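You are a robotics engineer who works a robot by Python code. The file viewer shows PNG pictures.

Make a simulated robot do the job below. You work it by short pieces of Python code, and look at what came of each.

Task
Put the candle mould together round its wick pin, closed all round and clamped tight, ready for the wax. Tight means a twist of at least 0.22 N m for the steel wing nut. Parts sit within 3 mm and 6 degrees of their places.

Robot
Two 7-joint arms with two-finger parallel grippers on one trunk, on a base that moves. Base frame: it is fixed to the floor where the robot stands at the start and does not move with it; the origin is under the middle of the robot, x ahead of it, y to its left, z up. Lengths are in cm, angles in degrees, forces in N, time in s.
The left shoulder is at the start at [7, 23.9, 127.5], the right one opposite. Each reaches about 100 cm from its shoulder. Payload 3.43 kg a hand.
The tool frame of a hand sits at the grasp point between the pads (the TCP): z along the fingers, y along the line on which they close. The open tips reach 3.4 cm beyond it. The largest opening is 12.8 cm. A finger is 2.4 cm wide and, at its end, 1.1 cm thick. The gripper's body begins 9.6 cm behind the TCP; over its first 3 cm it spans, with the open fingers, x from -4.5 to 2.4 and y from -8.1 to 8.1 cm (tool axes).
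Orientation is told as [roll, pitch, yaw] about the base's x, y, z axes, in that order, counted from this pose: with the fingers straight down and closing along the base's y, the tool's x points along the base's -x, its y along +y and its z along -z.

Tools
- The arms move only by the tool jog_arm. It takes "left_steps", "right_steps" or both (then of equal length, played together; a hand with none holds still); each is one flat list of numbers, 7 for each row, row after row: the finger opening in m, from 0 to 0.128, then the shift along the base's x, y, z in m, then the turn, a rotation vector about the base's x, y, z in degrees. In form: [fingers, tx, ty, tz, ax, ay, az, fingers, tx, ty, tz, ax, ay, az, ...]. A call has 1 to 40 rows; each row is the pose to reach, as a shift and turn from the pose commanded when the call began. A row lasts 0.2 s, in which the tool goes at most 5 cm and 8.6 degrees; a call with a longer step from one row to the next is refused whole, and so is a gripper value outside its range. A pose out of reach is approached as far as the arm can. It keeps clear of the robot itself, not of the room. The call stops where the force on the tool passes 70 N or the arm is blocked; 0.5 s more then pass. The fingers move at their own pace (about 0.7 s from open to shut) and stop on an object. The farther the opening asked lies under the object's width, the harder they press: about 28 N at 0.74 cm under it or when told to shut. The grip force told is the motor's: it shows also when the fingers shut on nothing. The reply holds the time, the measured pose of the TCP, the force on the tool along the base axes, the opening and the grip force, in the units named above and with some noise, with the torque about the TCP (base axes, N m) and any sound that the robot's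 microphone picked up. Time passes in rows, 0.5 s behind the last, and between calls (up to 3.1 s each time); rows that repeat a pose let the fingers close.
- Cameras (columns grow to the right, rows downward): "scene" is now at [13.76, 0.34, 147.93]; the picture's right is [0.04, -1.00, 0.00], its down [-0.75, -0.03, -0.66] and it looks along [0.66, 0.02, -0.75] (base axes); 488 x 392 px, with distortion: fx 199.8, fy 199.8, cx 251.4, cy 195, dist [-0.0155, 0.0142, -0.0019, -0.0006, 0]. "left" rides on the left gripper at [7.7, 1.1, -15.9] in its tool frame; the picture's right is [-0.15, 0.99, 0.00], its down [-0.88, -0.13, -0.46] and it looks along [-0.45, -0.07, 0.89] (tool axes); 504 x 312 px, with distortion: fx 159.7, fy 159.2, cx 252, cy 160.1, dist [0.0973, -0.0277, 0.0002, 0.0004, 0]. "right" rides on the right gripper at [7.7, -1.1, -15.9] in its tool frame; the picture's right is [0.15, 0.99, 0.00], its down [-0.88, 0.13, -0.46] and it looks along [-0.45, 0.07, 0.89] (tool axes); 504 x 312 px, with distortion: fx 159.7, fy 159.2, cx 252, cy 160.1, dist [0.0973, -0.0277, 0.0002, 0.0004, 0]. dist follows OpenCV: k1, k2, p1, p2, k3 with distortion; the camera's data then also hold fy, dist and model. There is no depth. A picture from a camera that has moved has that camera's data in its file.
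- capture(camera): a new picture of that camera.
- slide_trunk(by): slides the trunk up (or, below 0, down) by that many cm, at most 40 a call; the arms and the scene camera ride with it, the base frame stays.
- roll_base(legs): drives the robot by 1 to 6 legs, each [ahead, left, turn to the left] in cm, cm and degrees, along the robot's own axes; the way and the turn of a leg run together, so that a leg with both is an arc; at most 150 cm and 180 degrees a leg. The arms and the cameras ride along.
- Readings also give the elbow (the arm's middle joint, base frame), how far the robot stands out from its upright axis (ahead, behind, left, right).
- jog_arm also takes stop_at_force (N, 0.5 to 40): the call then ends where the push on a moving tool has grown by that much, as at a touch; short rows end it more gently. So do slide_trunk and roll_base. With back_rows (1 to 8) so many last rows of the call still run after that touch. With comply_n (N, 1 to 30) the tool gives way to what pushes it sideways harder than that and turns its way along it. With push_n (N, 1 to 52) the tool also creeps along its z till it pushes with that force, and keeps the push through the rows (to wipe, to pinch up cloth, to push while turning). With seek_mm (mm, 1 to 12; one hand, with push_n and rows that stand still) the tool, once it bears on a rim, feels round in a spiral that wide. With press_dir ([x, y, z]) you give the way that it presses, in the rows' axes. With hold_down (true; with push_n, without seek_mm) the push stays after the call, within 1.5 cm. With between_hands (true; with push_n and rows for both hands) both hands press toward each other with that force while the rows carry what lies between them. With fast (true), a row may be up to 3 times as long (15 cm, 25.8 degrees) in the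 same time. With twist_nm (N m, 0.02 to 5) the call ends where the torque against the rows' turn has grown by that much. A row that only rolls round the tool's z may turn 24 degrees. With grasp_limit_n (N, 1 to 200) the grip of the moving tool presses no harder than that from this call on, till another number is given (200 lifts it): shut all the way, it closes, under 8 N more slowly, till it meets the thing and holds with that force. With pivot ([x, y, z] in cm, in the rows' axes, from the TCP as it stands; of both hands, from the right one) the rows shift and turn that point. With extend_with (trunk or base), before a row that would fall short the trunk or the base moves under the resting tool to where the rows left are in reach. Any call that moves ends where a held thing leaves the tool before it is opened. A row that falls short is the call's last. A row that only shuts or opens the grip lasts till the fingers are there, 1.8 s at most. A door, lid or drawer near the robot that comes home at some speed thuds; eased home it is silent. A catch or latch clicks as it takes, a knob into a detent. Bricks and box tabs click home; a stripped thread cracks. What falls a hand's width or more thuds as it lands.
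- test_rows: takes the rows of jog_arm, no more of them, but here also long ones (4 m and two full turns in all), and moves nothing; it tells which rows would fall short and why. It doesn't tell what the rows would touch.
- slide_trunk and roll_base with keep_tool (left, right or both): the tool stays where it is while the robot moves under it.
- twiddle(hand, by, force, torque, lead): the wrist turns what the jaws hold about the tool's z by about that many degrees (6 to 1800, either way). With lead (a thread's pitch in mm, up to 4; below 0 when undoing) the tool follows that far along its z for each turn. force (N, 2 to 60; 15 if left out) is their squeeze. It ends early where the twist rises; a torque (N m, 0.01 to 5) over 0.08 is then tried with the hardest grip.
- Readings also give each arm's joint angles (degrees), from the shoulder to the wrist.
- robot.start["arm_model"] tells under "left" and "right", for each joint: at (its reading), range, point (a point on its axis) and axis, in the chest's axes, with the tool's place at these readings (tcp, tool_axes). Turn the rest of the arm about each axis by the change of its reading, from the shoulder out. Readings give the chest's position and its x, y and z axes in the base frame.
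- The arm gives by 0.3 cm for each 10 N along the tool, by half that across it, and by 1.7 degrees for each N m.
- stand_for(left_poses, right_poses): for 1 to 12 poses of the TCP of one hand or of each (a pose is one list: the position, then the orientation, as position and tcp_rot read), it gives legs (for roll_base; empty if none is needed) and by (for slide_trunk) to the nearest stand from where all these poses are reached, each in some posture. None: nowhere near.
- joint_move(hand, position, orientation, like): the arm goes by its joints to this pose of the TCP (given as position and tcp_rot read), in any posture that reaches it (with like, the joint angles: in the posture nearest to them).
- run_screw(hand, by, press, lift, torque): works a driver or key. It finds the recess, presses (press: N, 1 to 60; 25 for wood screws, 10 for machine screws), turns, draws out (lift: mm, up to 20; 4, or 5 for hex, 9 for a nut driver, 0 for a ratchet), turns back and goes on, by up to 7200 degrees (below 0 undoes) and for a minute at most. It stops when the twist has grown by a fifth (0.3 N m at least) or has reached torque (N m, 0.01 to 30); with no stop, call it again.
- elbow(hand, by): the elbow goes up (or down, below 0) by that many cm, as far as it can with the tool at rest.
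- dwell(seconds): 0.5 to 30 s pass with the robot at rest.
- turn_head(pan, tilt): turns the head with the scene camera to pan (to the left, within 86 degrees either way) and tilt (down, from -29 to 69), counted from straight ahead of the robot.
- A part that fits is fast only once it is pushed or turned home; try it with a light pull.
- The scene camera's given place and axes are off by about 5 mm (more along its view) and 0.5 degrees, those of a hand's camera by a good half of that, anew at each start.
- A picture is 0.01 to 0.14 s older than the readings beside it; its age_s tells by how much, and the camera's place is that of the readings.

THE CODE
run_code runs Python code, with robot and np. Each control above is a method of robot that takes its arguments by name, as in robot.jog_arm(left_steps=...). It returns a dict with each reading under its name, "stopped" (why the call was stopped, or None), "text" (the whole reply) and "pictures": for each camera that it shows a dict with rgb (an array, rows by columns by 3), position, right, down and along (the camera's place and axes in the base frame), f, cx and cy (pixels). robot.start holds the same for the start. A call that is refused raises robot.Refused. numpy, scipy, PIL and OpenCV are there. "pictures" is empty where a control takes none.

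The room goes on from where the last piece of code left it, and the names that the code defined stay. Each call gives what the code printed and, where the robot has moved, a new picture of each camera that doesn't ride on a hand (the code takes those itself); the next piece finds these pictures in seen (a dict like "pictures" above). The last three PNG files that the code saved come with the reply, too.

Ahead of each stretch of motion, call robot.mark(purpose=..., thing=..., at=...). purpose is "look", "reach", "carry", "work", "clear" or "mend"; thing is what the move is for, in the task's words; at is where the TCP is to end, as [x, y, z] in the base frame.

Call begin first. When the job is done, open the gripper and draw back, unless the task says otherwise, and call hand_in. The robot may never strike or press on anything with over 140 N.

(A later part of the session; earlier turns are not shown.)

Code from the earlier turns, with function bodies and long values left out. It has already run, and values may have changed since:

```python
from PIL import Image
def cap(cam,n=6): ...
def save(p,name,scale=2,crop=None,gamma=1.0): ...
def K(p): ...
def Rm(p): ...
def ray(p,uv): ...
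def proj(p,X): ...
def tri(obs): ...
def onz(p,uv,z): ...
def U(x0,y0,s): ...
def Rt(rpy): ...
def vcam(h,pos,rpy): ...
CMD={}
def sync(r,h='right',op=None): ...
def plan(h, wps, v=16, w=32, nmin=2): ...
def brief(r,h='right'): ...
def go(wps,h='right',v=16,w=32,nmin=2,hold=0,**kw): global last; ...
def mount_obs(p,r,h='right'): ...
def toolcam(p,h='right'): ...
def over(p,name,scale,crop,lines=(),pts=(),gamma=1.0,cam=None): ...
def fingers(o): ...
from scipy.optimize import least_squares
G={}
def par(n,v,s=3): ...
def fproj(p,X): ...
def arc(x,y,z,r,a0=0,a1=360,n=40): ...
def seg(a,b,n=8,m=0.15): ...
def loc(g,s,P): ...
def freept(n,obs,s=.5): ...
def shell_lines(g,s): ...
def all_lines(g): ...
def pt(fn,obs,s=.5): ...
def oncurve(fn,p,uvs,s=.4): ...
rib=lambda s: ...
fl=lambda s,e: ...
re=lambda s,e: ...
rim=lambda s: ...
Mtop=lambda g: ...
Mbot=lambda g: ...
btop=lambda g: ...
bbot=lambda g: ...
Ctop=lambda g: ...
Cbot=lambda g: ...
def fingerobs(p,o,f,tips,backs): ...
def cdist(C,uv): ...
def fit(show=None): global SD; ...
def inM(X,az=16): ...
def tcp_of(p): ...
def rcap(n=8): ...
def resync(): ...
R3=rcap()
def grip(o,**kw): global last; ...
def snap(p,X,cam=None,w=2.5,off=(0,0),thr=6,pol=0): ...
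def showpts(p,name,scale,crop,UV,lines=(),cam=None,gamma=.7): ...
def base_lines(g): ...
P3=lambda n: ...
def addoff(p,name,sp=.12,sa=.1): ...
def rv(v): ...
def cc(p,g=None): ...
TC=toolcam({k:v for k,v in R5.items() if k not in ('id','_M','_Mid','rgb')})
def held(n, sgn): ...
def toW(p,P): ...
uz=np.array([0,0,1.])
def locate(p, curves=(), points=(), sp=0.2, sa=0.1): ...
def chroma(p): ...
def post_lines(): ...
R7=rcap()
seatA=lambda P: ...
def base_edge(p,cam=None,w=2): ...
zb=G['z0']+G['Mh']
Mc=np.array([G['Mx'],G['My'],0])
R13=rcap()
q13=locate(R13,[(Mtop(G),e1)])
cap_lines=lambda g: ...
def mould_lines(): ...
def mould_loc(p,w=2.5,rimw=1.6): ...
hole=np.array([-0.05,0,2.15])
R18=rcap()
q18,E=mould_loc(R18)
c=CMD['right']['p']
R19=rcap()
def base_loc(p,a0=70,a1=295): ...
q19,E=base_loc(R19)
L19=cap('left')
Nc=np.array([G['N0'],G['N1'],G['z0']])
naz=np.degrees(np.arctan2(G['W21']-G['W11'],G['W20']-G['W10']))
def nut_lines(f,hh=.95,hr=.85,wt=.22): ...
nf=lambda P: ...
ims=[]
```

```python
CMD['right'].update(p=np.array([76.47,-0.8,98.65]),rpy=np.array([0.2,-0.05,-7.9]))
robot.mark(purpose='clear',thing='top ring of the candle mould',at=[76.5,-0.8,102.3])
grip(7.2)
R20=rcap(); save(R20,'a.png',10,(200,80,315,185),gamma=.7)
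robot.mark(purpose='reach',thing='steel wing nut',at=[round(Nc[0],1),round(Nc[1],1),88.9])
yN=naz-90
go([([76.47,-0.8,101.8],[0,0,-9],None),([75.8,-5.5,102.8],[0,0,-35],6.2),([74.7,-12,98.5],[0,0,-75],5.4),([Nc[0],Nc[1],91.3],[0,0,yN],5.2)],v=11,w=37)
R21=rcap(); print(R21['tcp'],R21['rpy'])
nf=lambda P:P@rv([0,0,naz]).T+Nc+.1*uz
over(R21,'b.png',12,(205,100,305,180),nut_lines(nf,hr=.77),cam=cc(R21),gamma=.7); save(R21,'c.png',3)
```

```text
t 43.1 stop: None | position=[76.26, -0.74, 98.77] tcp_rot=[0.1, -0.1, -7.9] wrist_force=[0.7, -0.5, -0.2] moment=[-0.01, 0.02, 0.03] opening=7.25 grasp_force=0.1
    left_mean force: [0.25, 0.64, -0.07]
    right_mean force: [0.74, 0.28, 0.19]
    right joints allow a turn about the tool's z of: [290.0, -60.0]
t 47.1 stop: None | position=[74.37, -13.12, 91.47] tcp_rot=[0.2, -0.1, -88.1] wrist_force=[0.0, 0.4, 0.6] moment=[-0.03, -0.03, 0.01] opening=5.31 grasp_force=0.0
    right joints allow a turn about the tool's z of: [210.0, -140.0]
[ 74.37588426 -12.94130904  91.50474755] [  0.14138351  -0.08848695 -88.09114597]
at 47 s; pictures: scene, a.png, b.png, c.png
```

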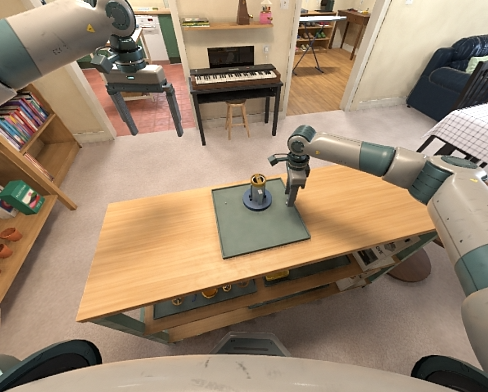

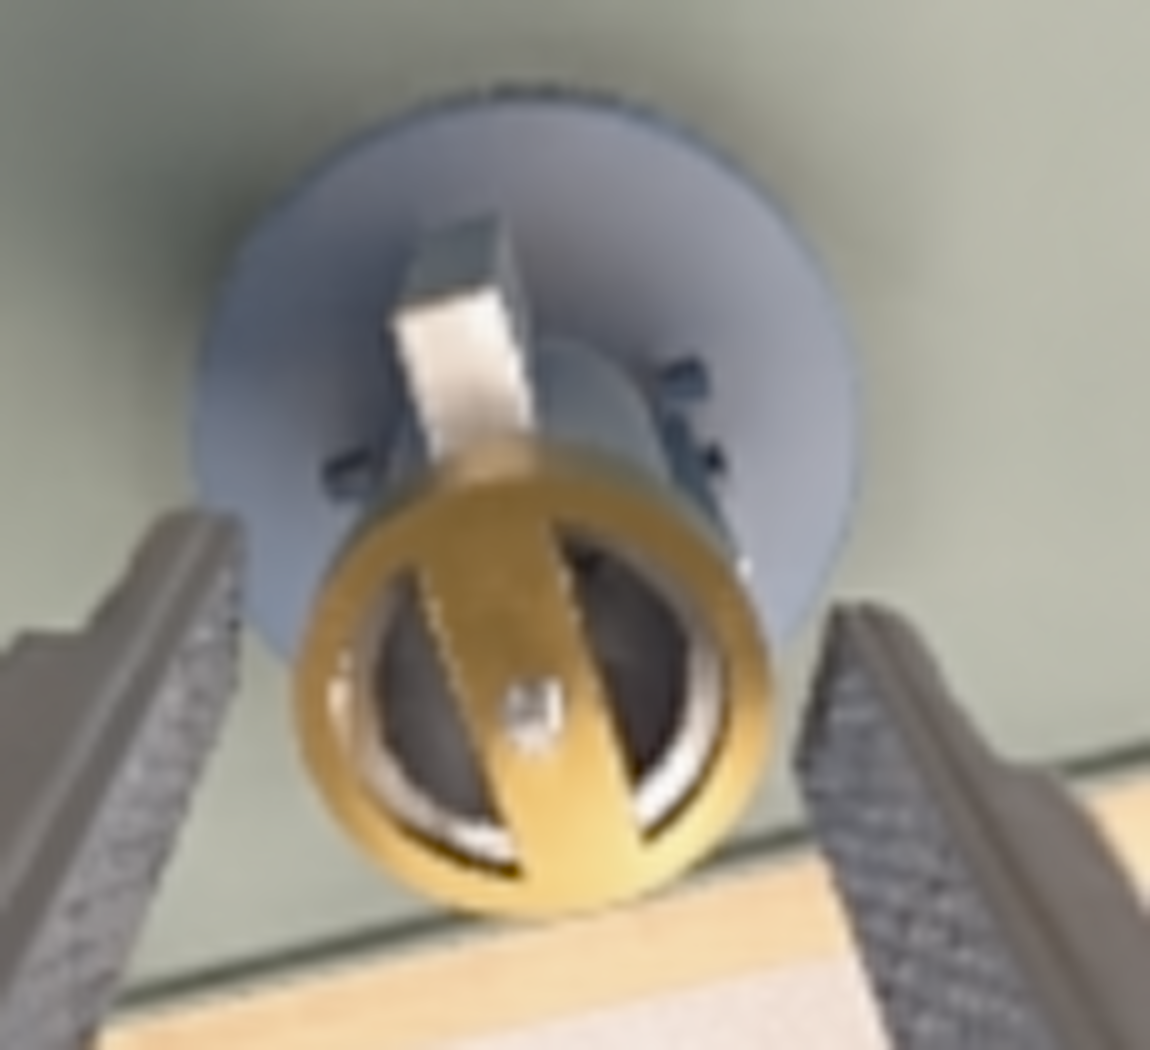

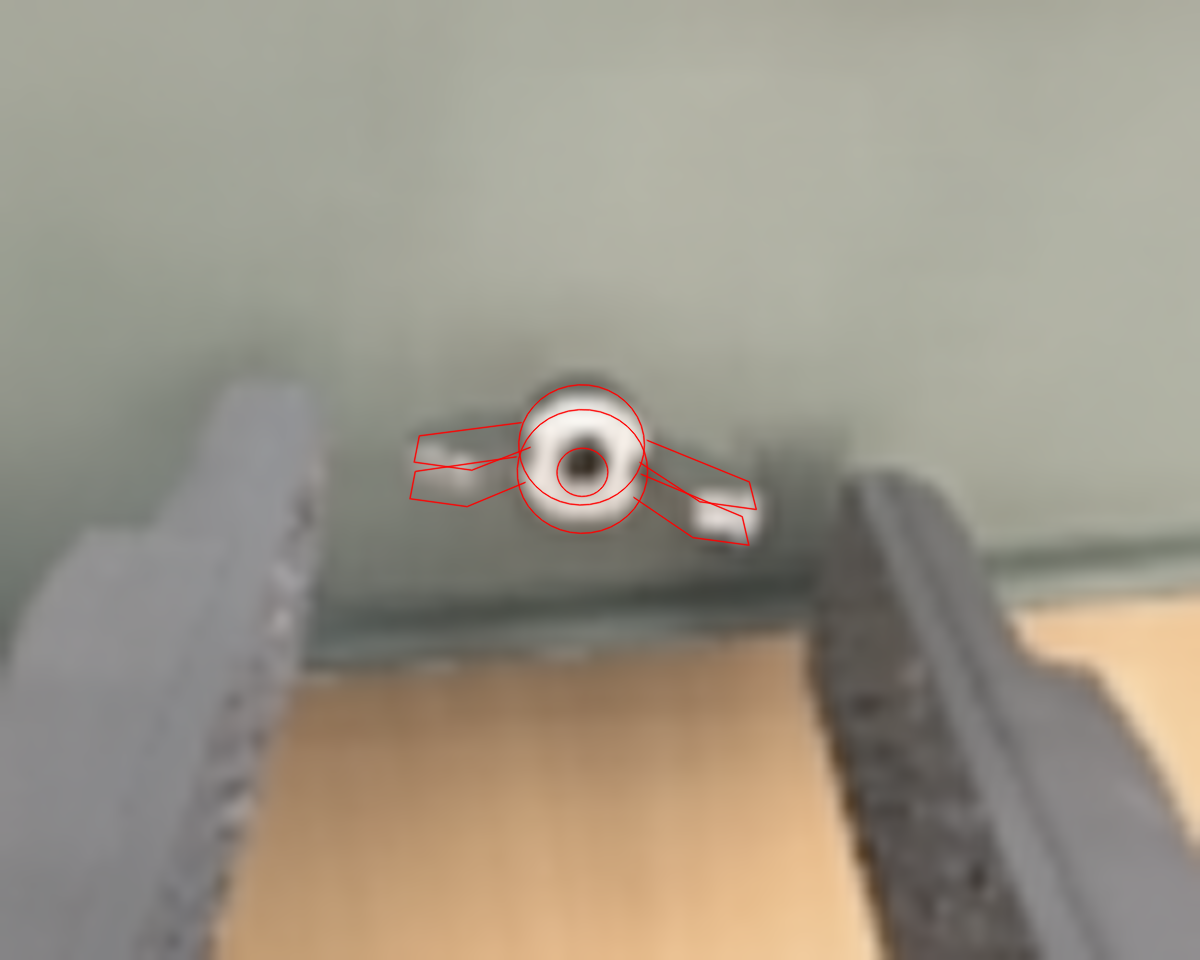

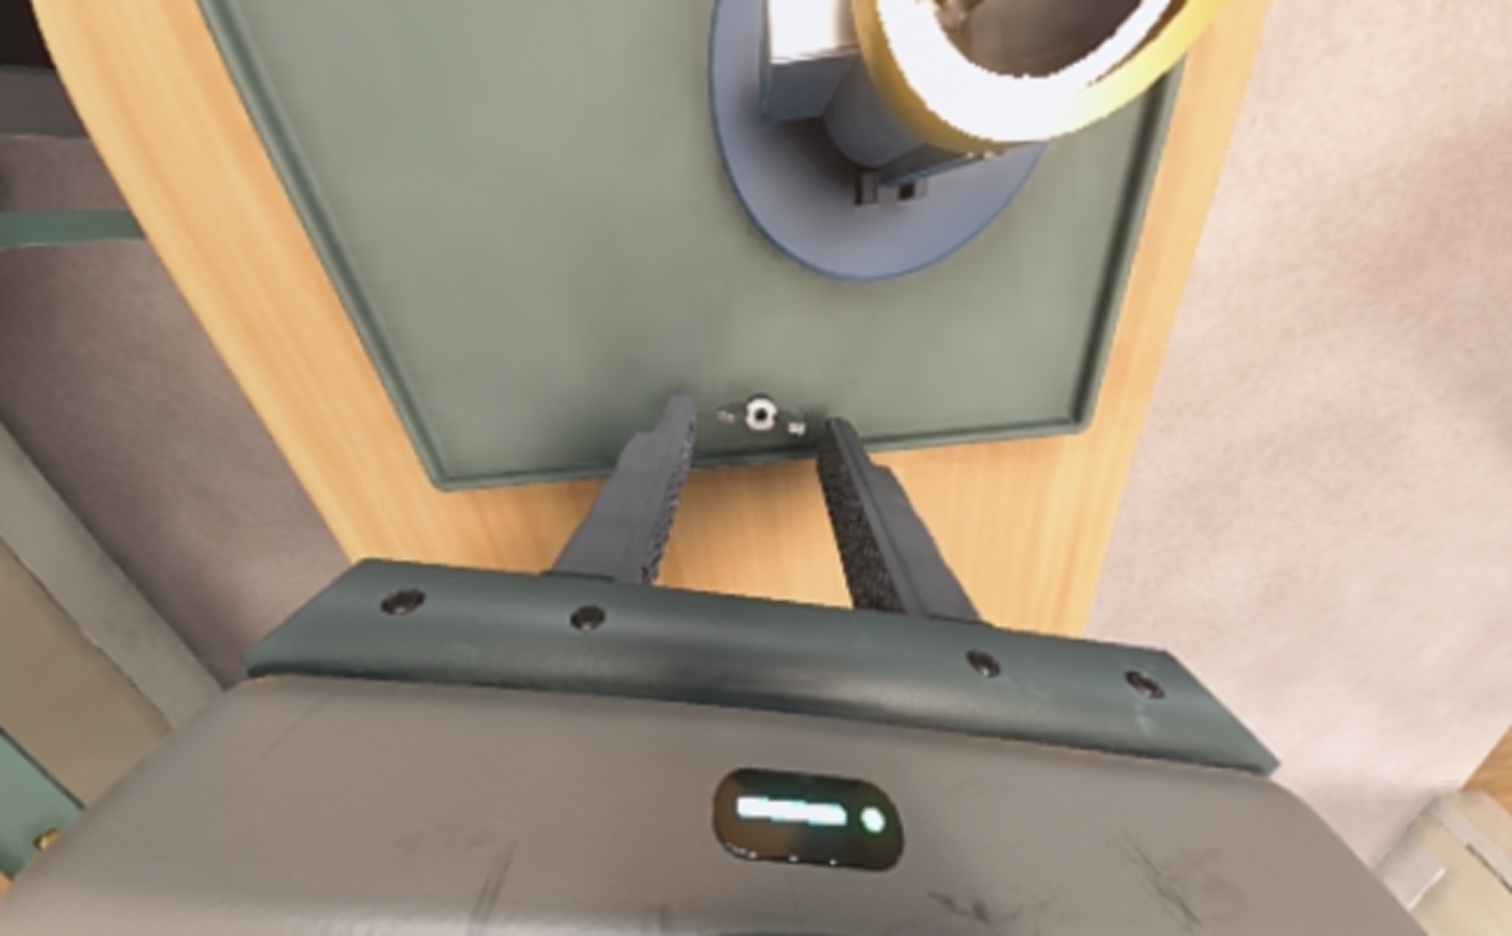

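```python
n21=U(205,100,12)
e=snap(chroma(R21),arc(G['Mx'],G['My'],zb,G['MR'],190,310,24),w=3,thr=3)
q21=locate(R21,[(Mtop(G),e)],[([G['N0'],G['N1'],G['N2']],n21(583,460))])
X=onz(q21,n21(583,460),G['N2']); d=(X-q21['tcp'])*[1,1,0]; print(d)
w1=onz(q21,n21(443,463),86.65); w2=onz(q21,n21(727,515),86.65); az=np.degrees(np.arctan2(*(w2-w1)[1::-1])); print(az,(w1+w2)/2-X, az-90-q21['rpy'][2])
c=CMD['right']['p']; dz=88.85-q21['tcp'][2]
go([(c+d+dz*uz,[-0.12,0.08,CMD['right']['rpy'][2]+0.6*(az-90-q21['rpy'][2])],None)],v=3,stop_at_force=3)
R22=rcap(); print(R22['tcp'],R22['rpy'])
nt=lambda P:np.c_[P[:,1],P[:,0],88.85-G['N2']+.95-P[:,2]]
over(R22,'a.png',14,(210,110,295,180),nut_lines(nt,hr=.77),cam=cc(TC),gamma=.7); save(R22,'b.png',14,(210,110,295,180),gamma=.7)
```

```text
pose err [ 0.01 -0.11  0.07 -0.01 -0.   -0.  ] rms 0.19 tcp [ 74.39 -13.05  91.58] [  0.14  -0.1  -88.09]
[ 0.11308634 -0.02500291 -0.        ]
-0.7878108476641267 [0.01689742 0.03026495 1.0577488 ] -2.6950152843886883
t 49.2 stop: stopped in row 7 (right hand): the force on the tool changed by as much as was asked; the commanded pose now lies on the row's line, as far along as the tool got | position=[74.47, -13.15, 88.96] tcp_rot=[0.0, -0.1, -89.6] wrist_force=[0.6, -0.1, 0.2] moment=[-0.02, 0.0, -0.01] opening=5.31 grasp_force=0.0
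    right joints allow a turn about the tool's z of: [220.0, -140.0]
    stopped in row 7 (right hand): the force on the tool changed by as much as was asked; the commanded pose now lies on the row's line, as far along as the tool got
[ 74.54301077 -13.09612187  88.97755958] [-1.80946637e-02 -2.80711883e-01 -8.94247427e+01]
at 49 s; pictures: scene, a.png, b.png
```

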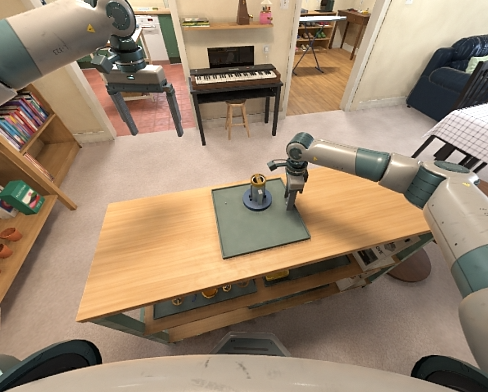

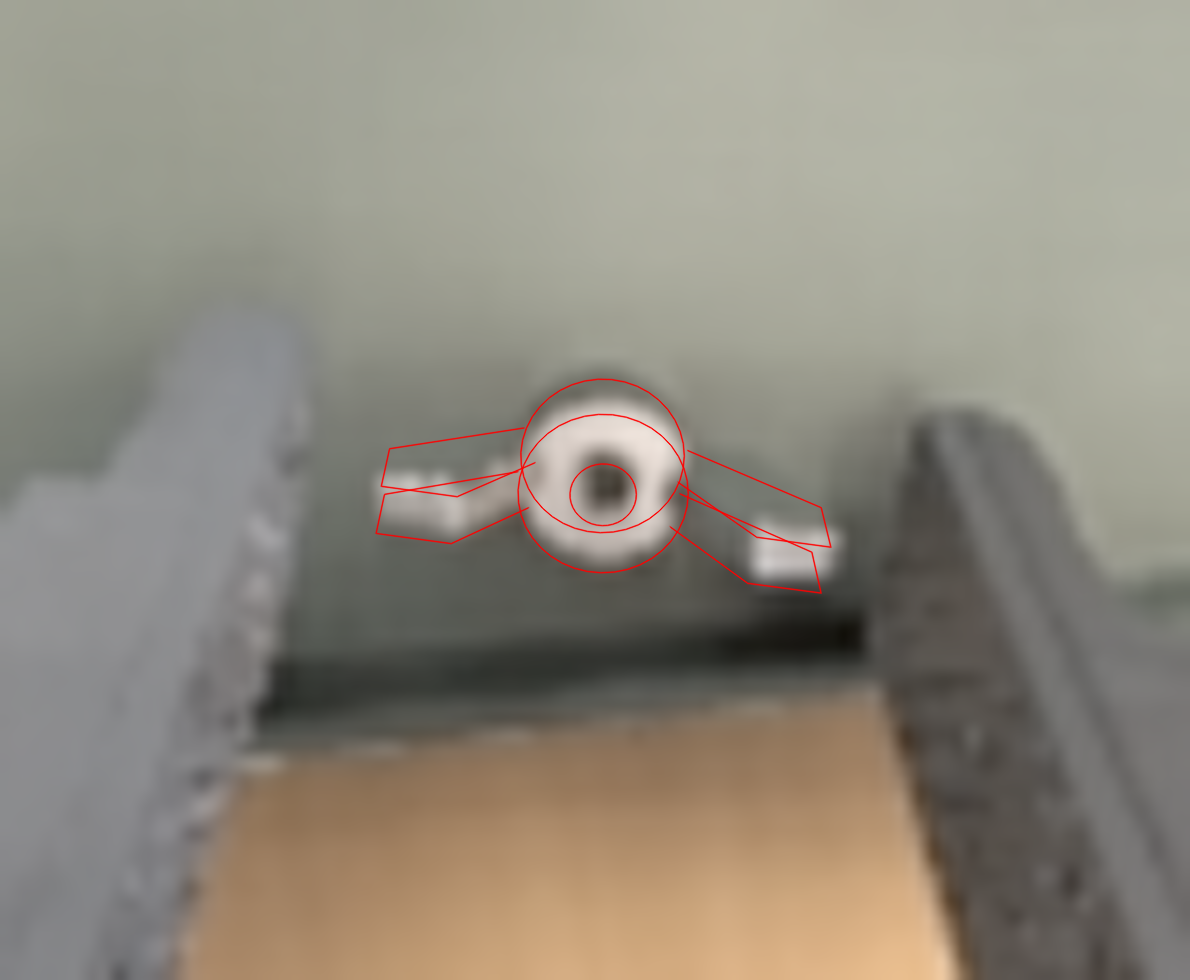

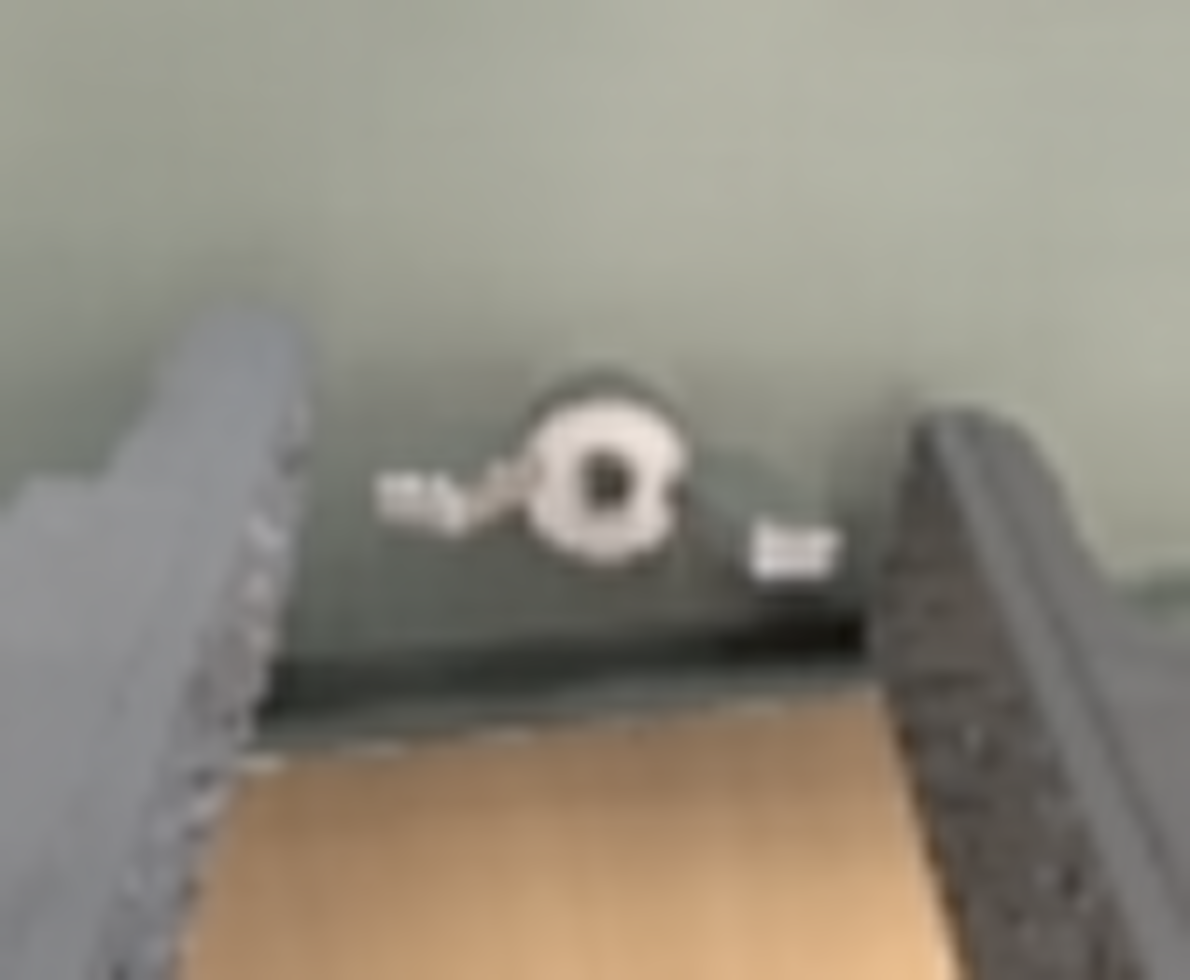

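```python
tcam=cc(TC); n22=U(210,110,14)
print(onz(tcam,n22(605,481),88.97-G['N2']))
last=robot.jog_arm(right_steps=[0,0,0.0005,0.0003,0,0,0]*4); brief(last); CMD['right']['o']=0
R23=rcap(); print(R23['tcp'],R23['rpy'])
nt=lambda P:np.c_[P[:,1],P[:,0],89.0-G['N2']+.95-P[:,2]]
over(R23,'a.png',14,(210,110,295,180),nut_lines(nt,hr=.77),cam=cc(TC),gamma=.7); save(R23,'b.png',14,(210,110,295,180),gamma=.7); save(R23,'c.png',2)
```

```text
[0.08581176 0.00951268 3.3777488 ]
t 50.4 stop: None | position=[74.5, -13.13, 88.96] tcp_rot=[-0.2, 0.0, -89.6] wrist_force=[-0.3, 0.5, -0.5] moment=[-0.01, 0.01, -0.01] opening=3.89 grasp_force=27.3
    left_mean force: [0.25, 0.25, 0.03]
    right_mean force: [0.04, -0.16, 0.11]
    right joints allow a turn about the tool's z of: [220.0, -140.0]
[ 74.56443651 -13.06942802  88.94147854] [-1.62739316e-01 -3.43857800e-02 -8.94823932e+01]
at 50 s; pictures: scene, a.png, b.png, c.png
```

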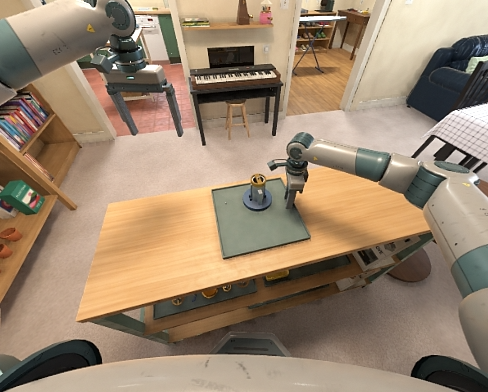

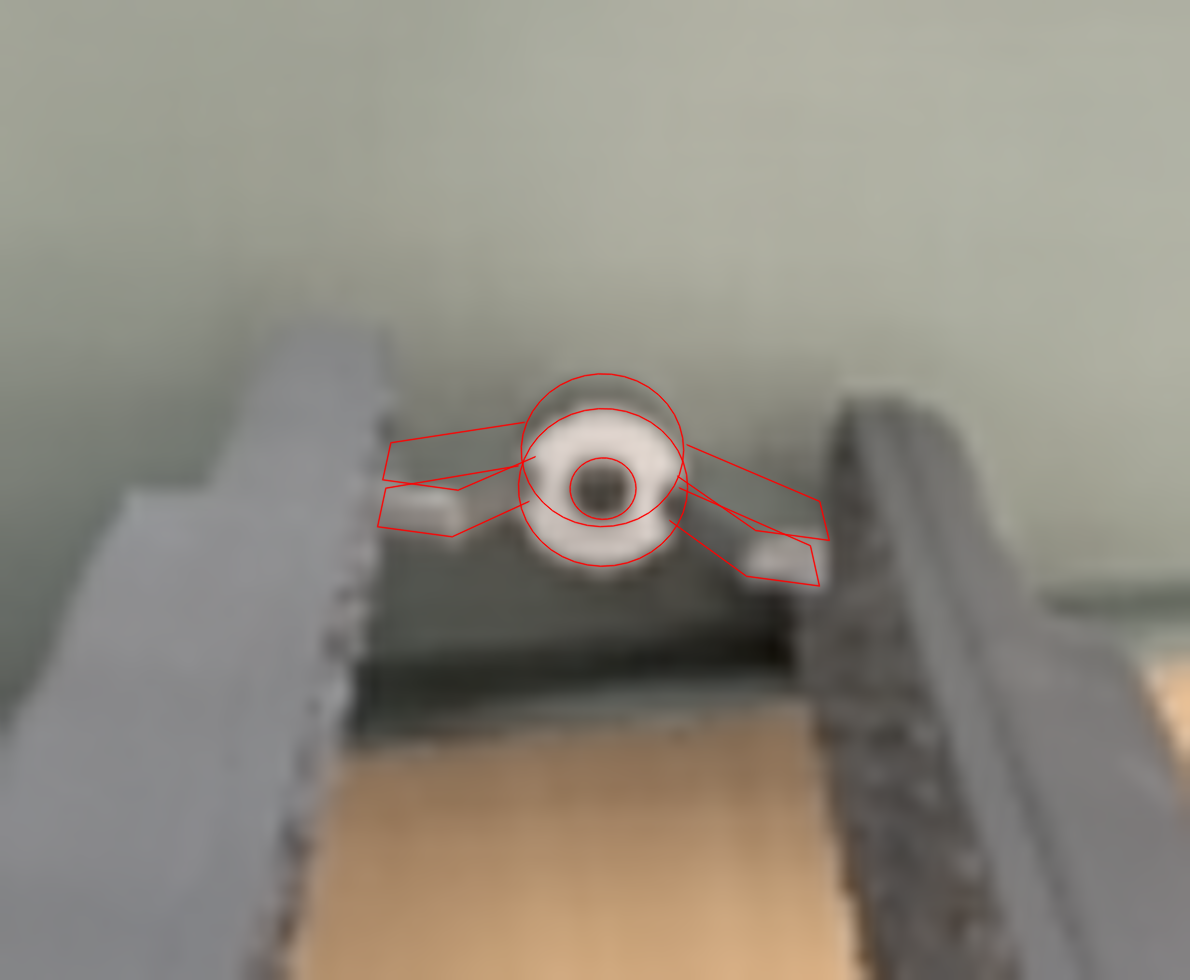

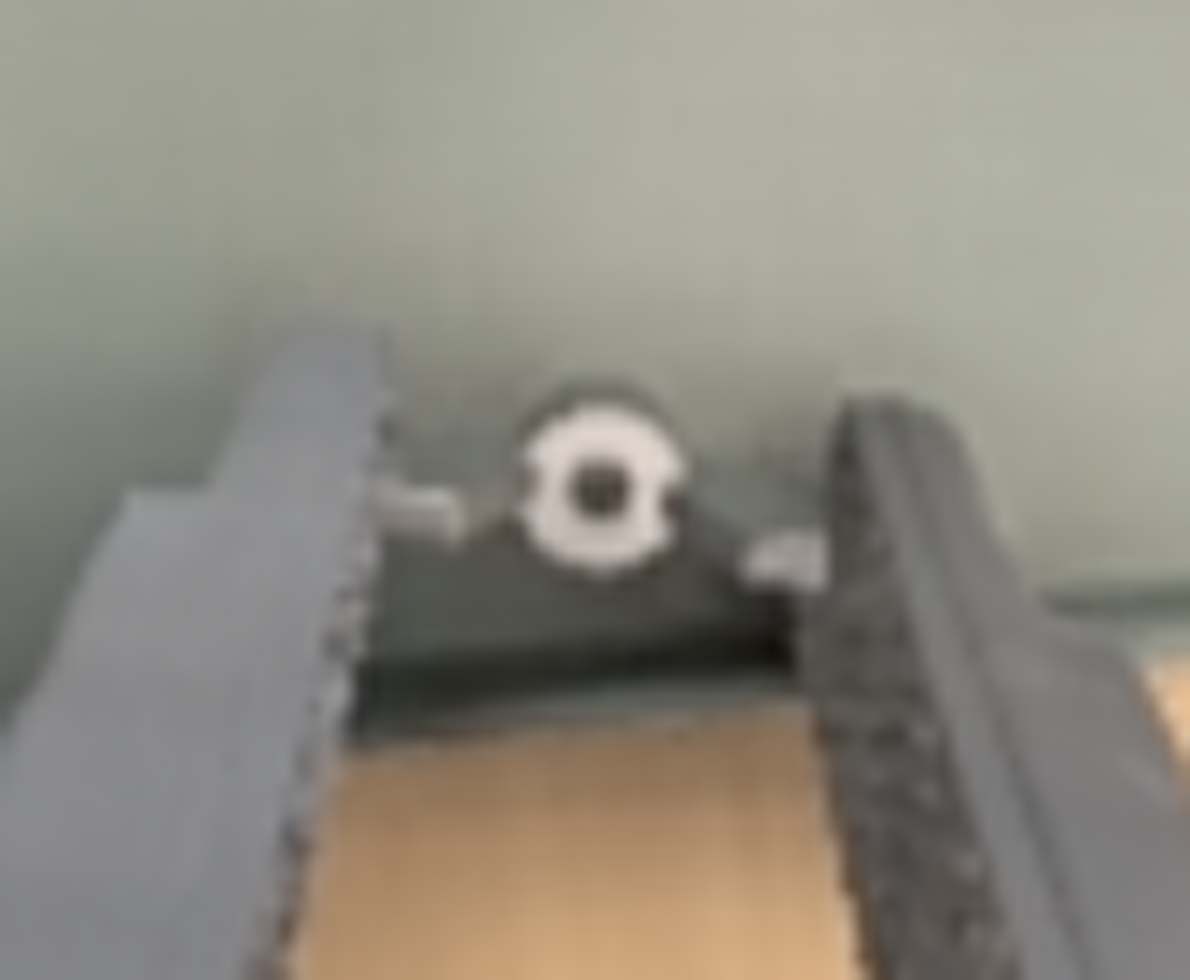

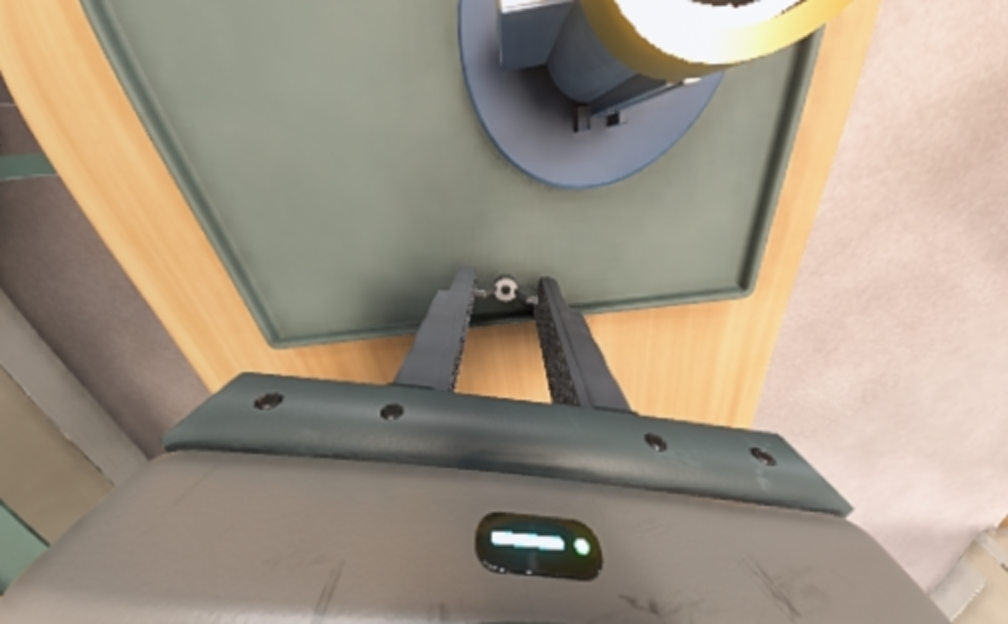

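```python
CMD['right'].update(p=np.array([74.5,-13.05,89.0]),rpy=np.array([-0.1,-0.1,-89.55]))
robot.mark(purpose='carry',thing='steel wing nut',at=[round(Mc[0],1),round(Mc[1],1),101.7])
c=CMD['right']['p']
go([(c+2.5*uz,None,None),([74.8,-11.3,99.5],[0,0,-45],None),([75.8,-5,105],[0,0,10],None),(Mc+104.5*uz,[0,0,40],None)],v=11,w=38)
R24=rcap(); print(R24['tcp'],R24['rpy'],last['right_joint angles'])
q24,E=base_loc(R24,100,340)
showpts(R24,'a.png',10,(200,75,315,180),E,mould_lines()+nut_lines(lambda P:toW(q24,nt(P)),hr=.77),cam=q24); save(R24,'b.png',18,(222,108,284,168),gamma=.7)
L24=cap('left'); save(L24,'c.png',14,(80,100,170,165),gamma=.8)
```

```text
t 55.8 stop: None | position=[76.49, -0.75, 104.38] tcp_rot=[0.0, 0.5, 40.0] wrist_force=[0.0, 1.2, 0.4] moment=[0.02, -0.03, 0.01] opening=3.89 grasp_force=28.3
    right joints allow a turn about the tool's z of: [330.0, -10.0]
[ 76.54494023  -0.79438966 104.55308749] [4.96949753e-03 4.27513707e-01 3.99532722e+01] [88.4, 12.6, -85.1, 79.0, -92.5, 94.4, -153.7]
pose err [-0.03  0.08 -0.18  0.    0.01  0.  ] rms 0.3 tcp [ 76.51  -0.71 104.38] [1.000e-02 4.300e-01 3.996e+01]
at 56 s; pictures: scene, a.png, b.png, c.png
```

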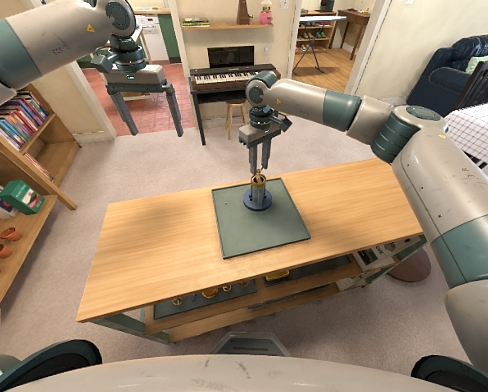

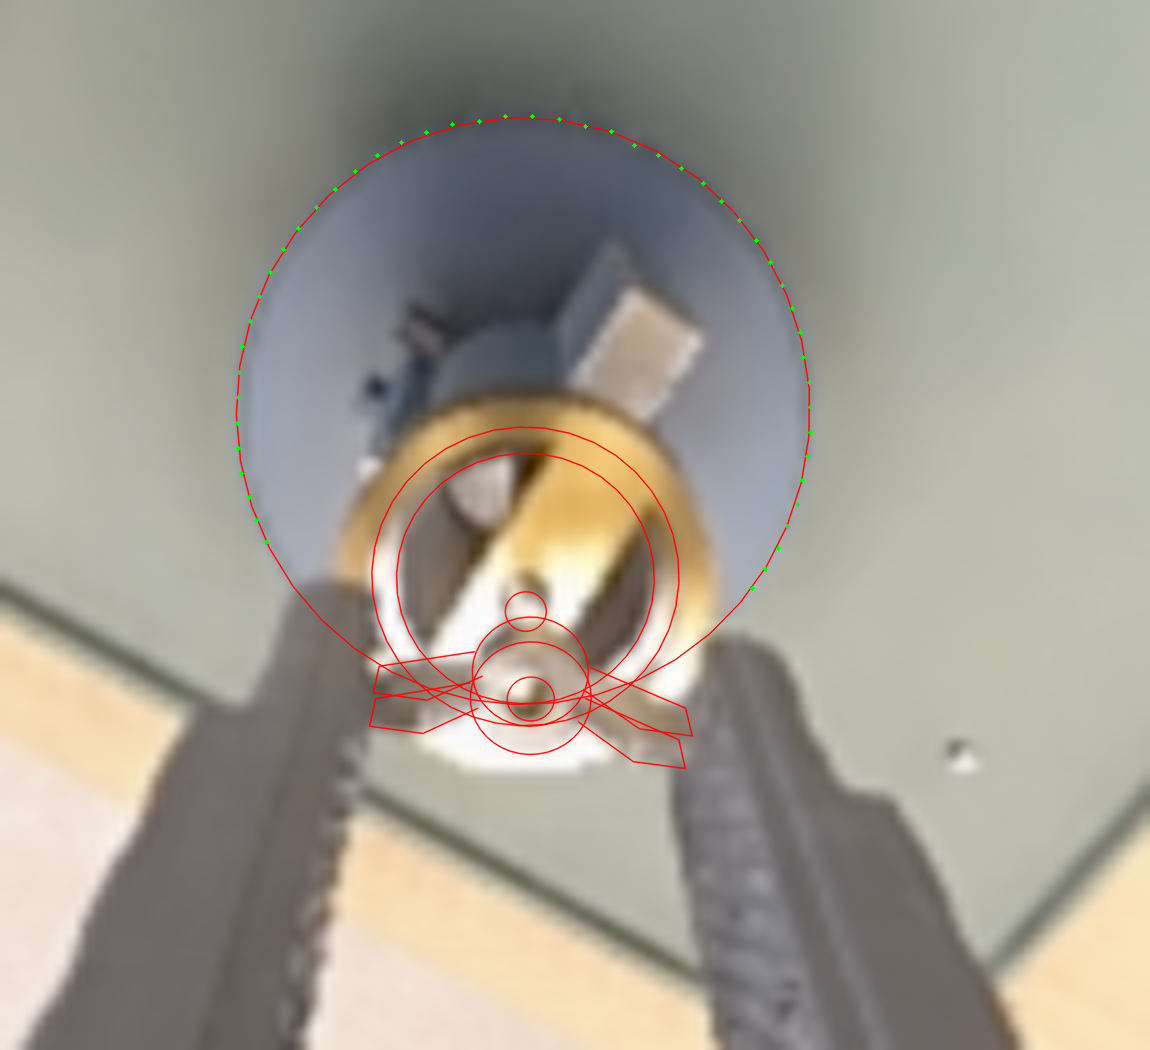

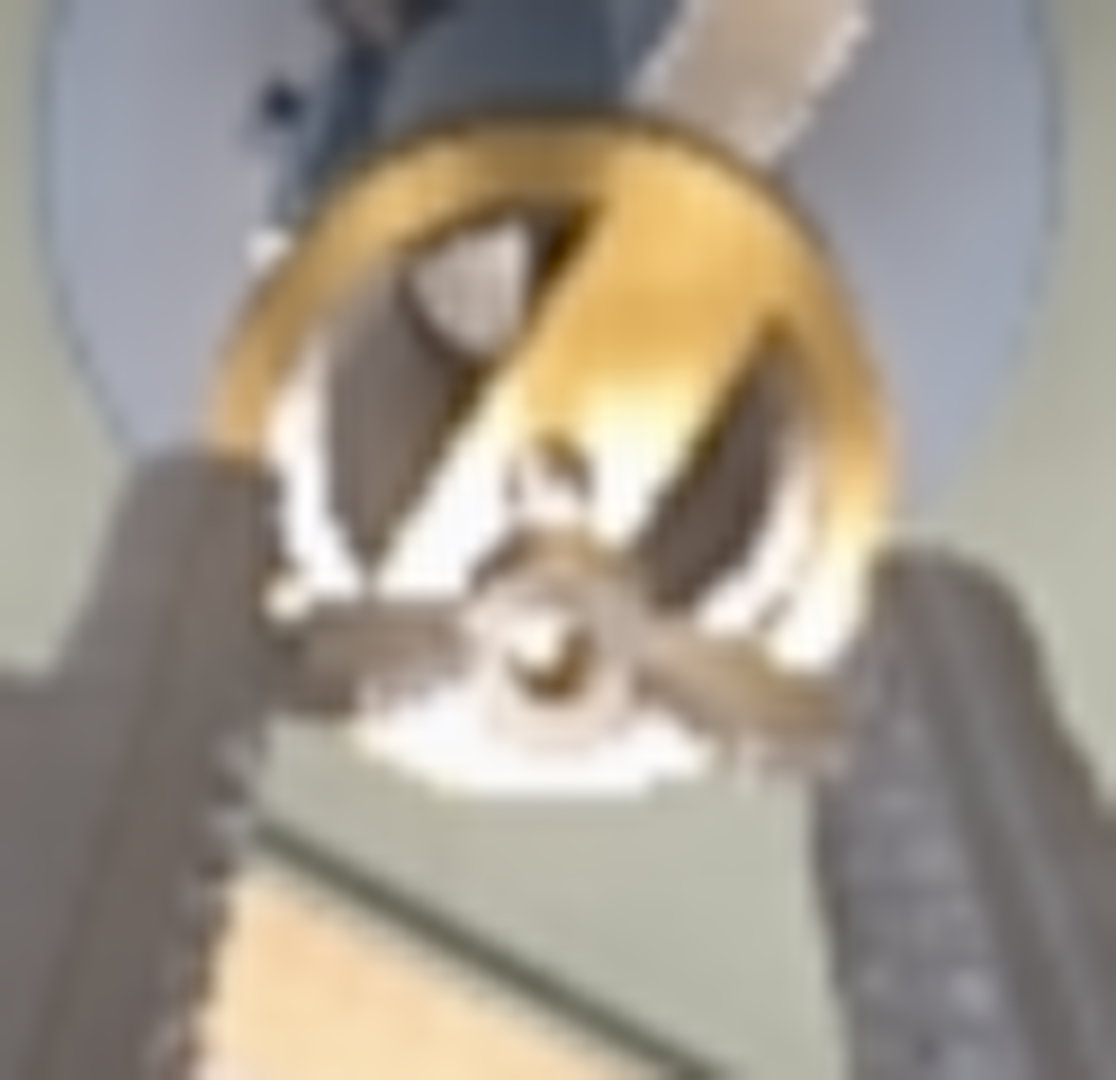

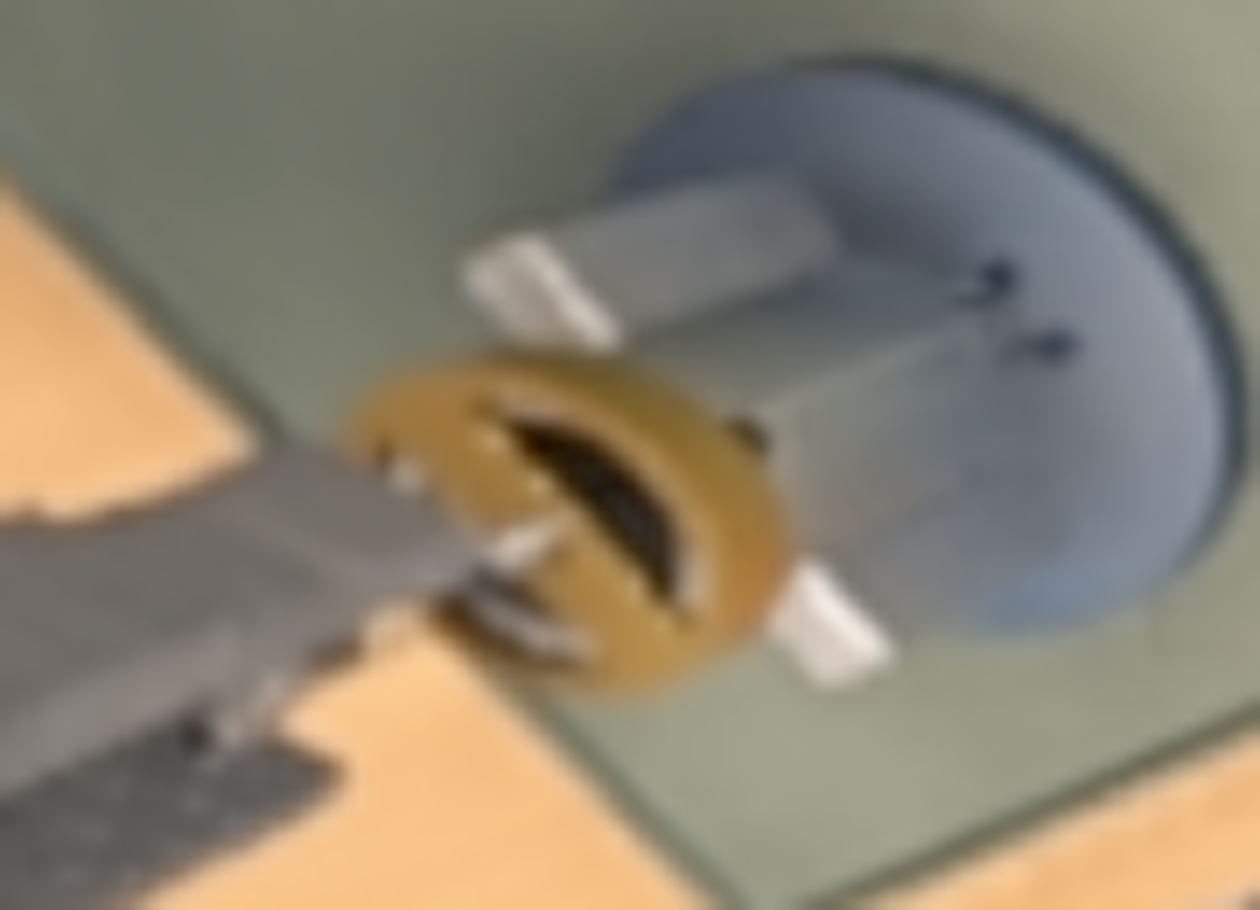

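```python
c=CMD['right']['p']; d=(Mc-q24['tcp'])*[1,1,0]
go([(c+d+(102.25-q24['tcp'][2])*uz,[0,-0.4,40],None)],v=2.5,stop_at_force=4)
zc=96.48
def top_loc(p,show=None):
    y=p['rpy'][2]
    e1=snap(chroma(p),arc(G['Mx'],G['My'],zb,G['MR'],y+68,y+298,50),w=3,thr=3); q=locate(p,[(Mtop(G),e1)])
    e2=np.vstack([snap(chroma(p),arc(G['Mx'],G['My'],zc,2.92,y+a,y+b,8),cam=q,w=1.5,thr=3) for a,b in ((92,125),(250,280))]+[snap(p,arc(G['Mx'],G['My'],zc,2.92,y-28,y+28,8),cam=q,w=1.5).reshape(-1,2)])
    s=least_squares(lambda x:cdist(fproj(q,arc(x[0],x[1],zc,x[2],n=90)),e2),[Mc[0],Mc[1],2.92],loss='soft_l1',f_scale=.4); print('ring off',(s.x-[Mc[0],Mc[1],0]).round(2),'axis off',(toW(q,[0,0,3.5])[0]-Mc).round(2)[:2])
    if show: showpts(p,show,10,(200,80,315,185),[e1,e2],base_lines(G)[:1]+[arc(Mc[0],Mc[1],zc,2.92)]+post_lines()+nut_lines(lambda P:toW(q,nt(P)),hr=.77),cam=q)
    return q
R25=rcap(); q25=top_loc(R25,'a.png'); save(R25,'b.png',18,(222,108,284,168),gamma=.7)
L25=cap('left'); save(L25,'c.png',14,(80,100,170,165),gamma=.8)
```

```text
t 57.6 stop: None | position=[76.48, -0.68, 102.46] tcp_rot=[0.0, -0.2, 39.9] wrist_force=[-0.1, 0.2, -0.1] moment=[0.0, 0.02, 0.03] opening=3.89 grasp_force=28.5
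    right joints allow a turn about the tool's z of: [330.0, -10.0]
pose err [ 0.04 -0.01 -0.16 -0.01 -0.   -0.  ] rms 0.51 tcp [ 76.54  -0.68 102.37] [ 2.000e-02 -2.000e-01  4.001e+01]
ring off [0.18 0.2  2.83] axis off [0.04 0.12]
at 58 s; pictures: scene, a.png, b.png, c.png
```

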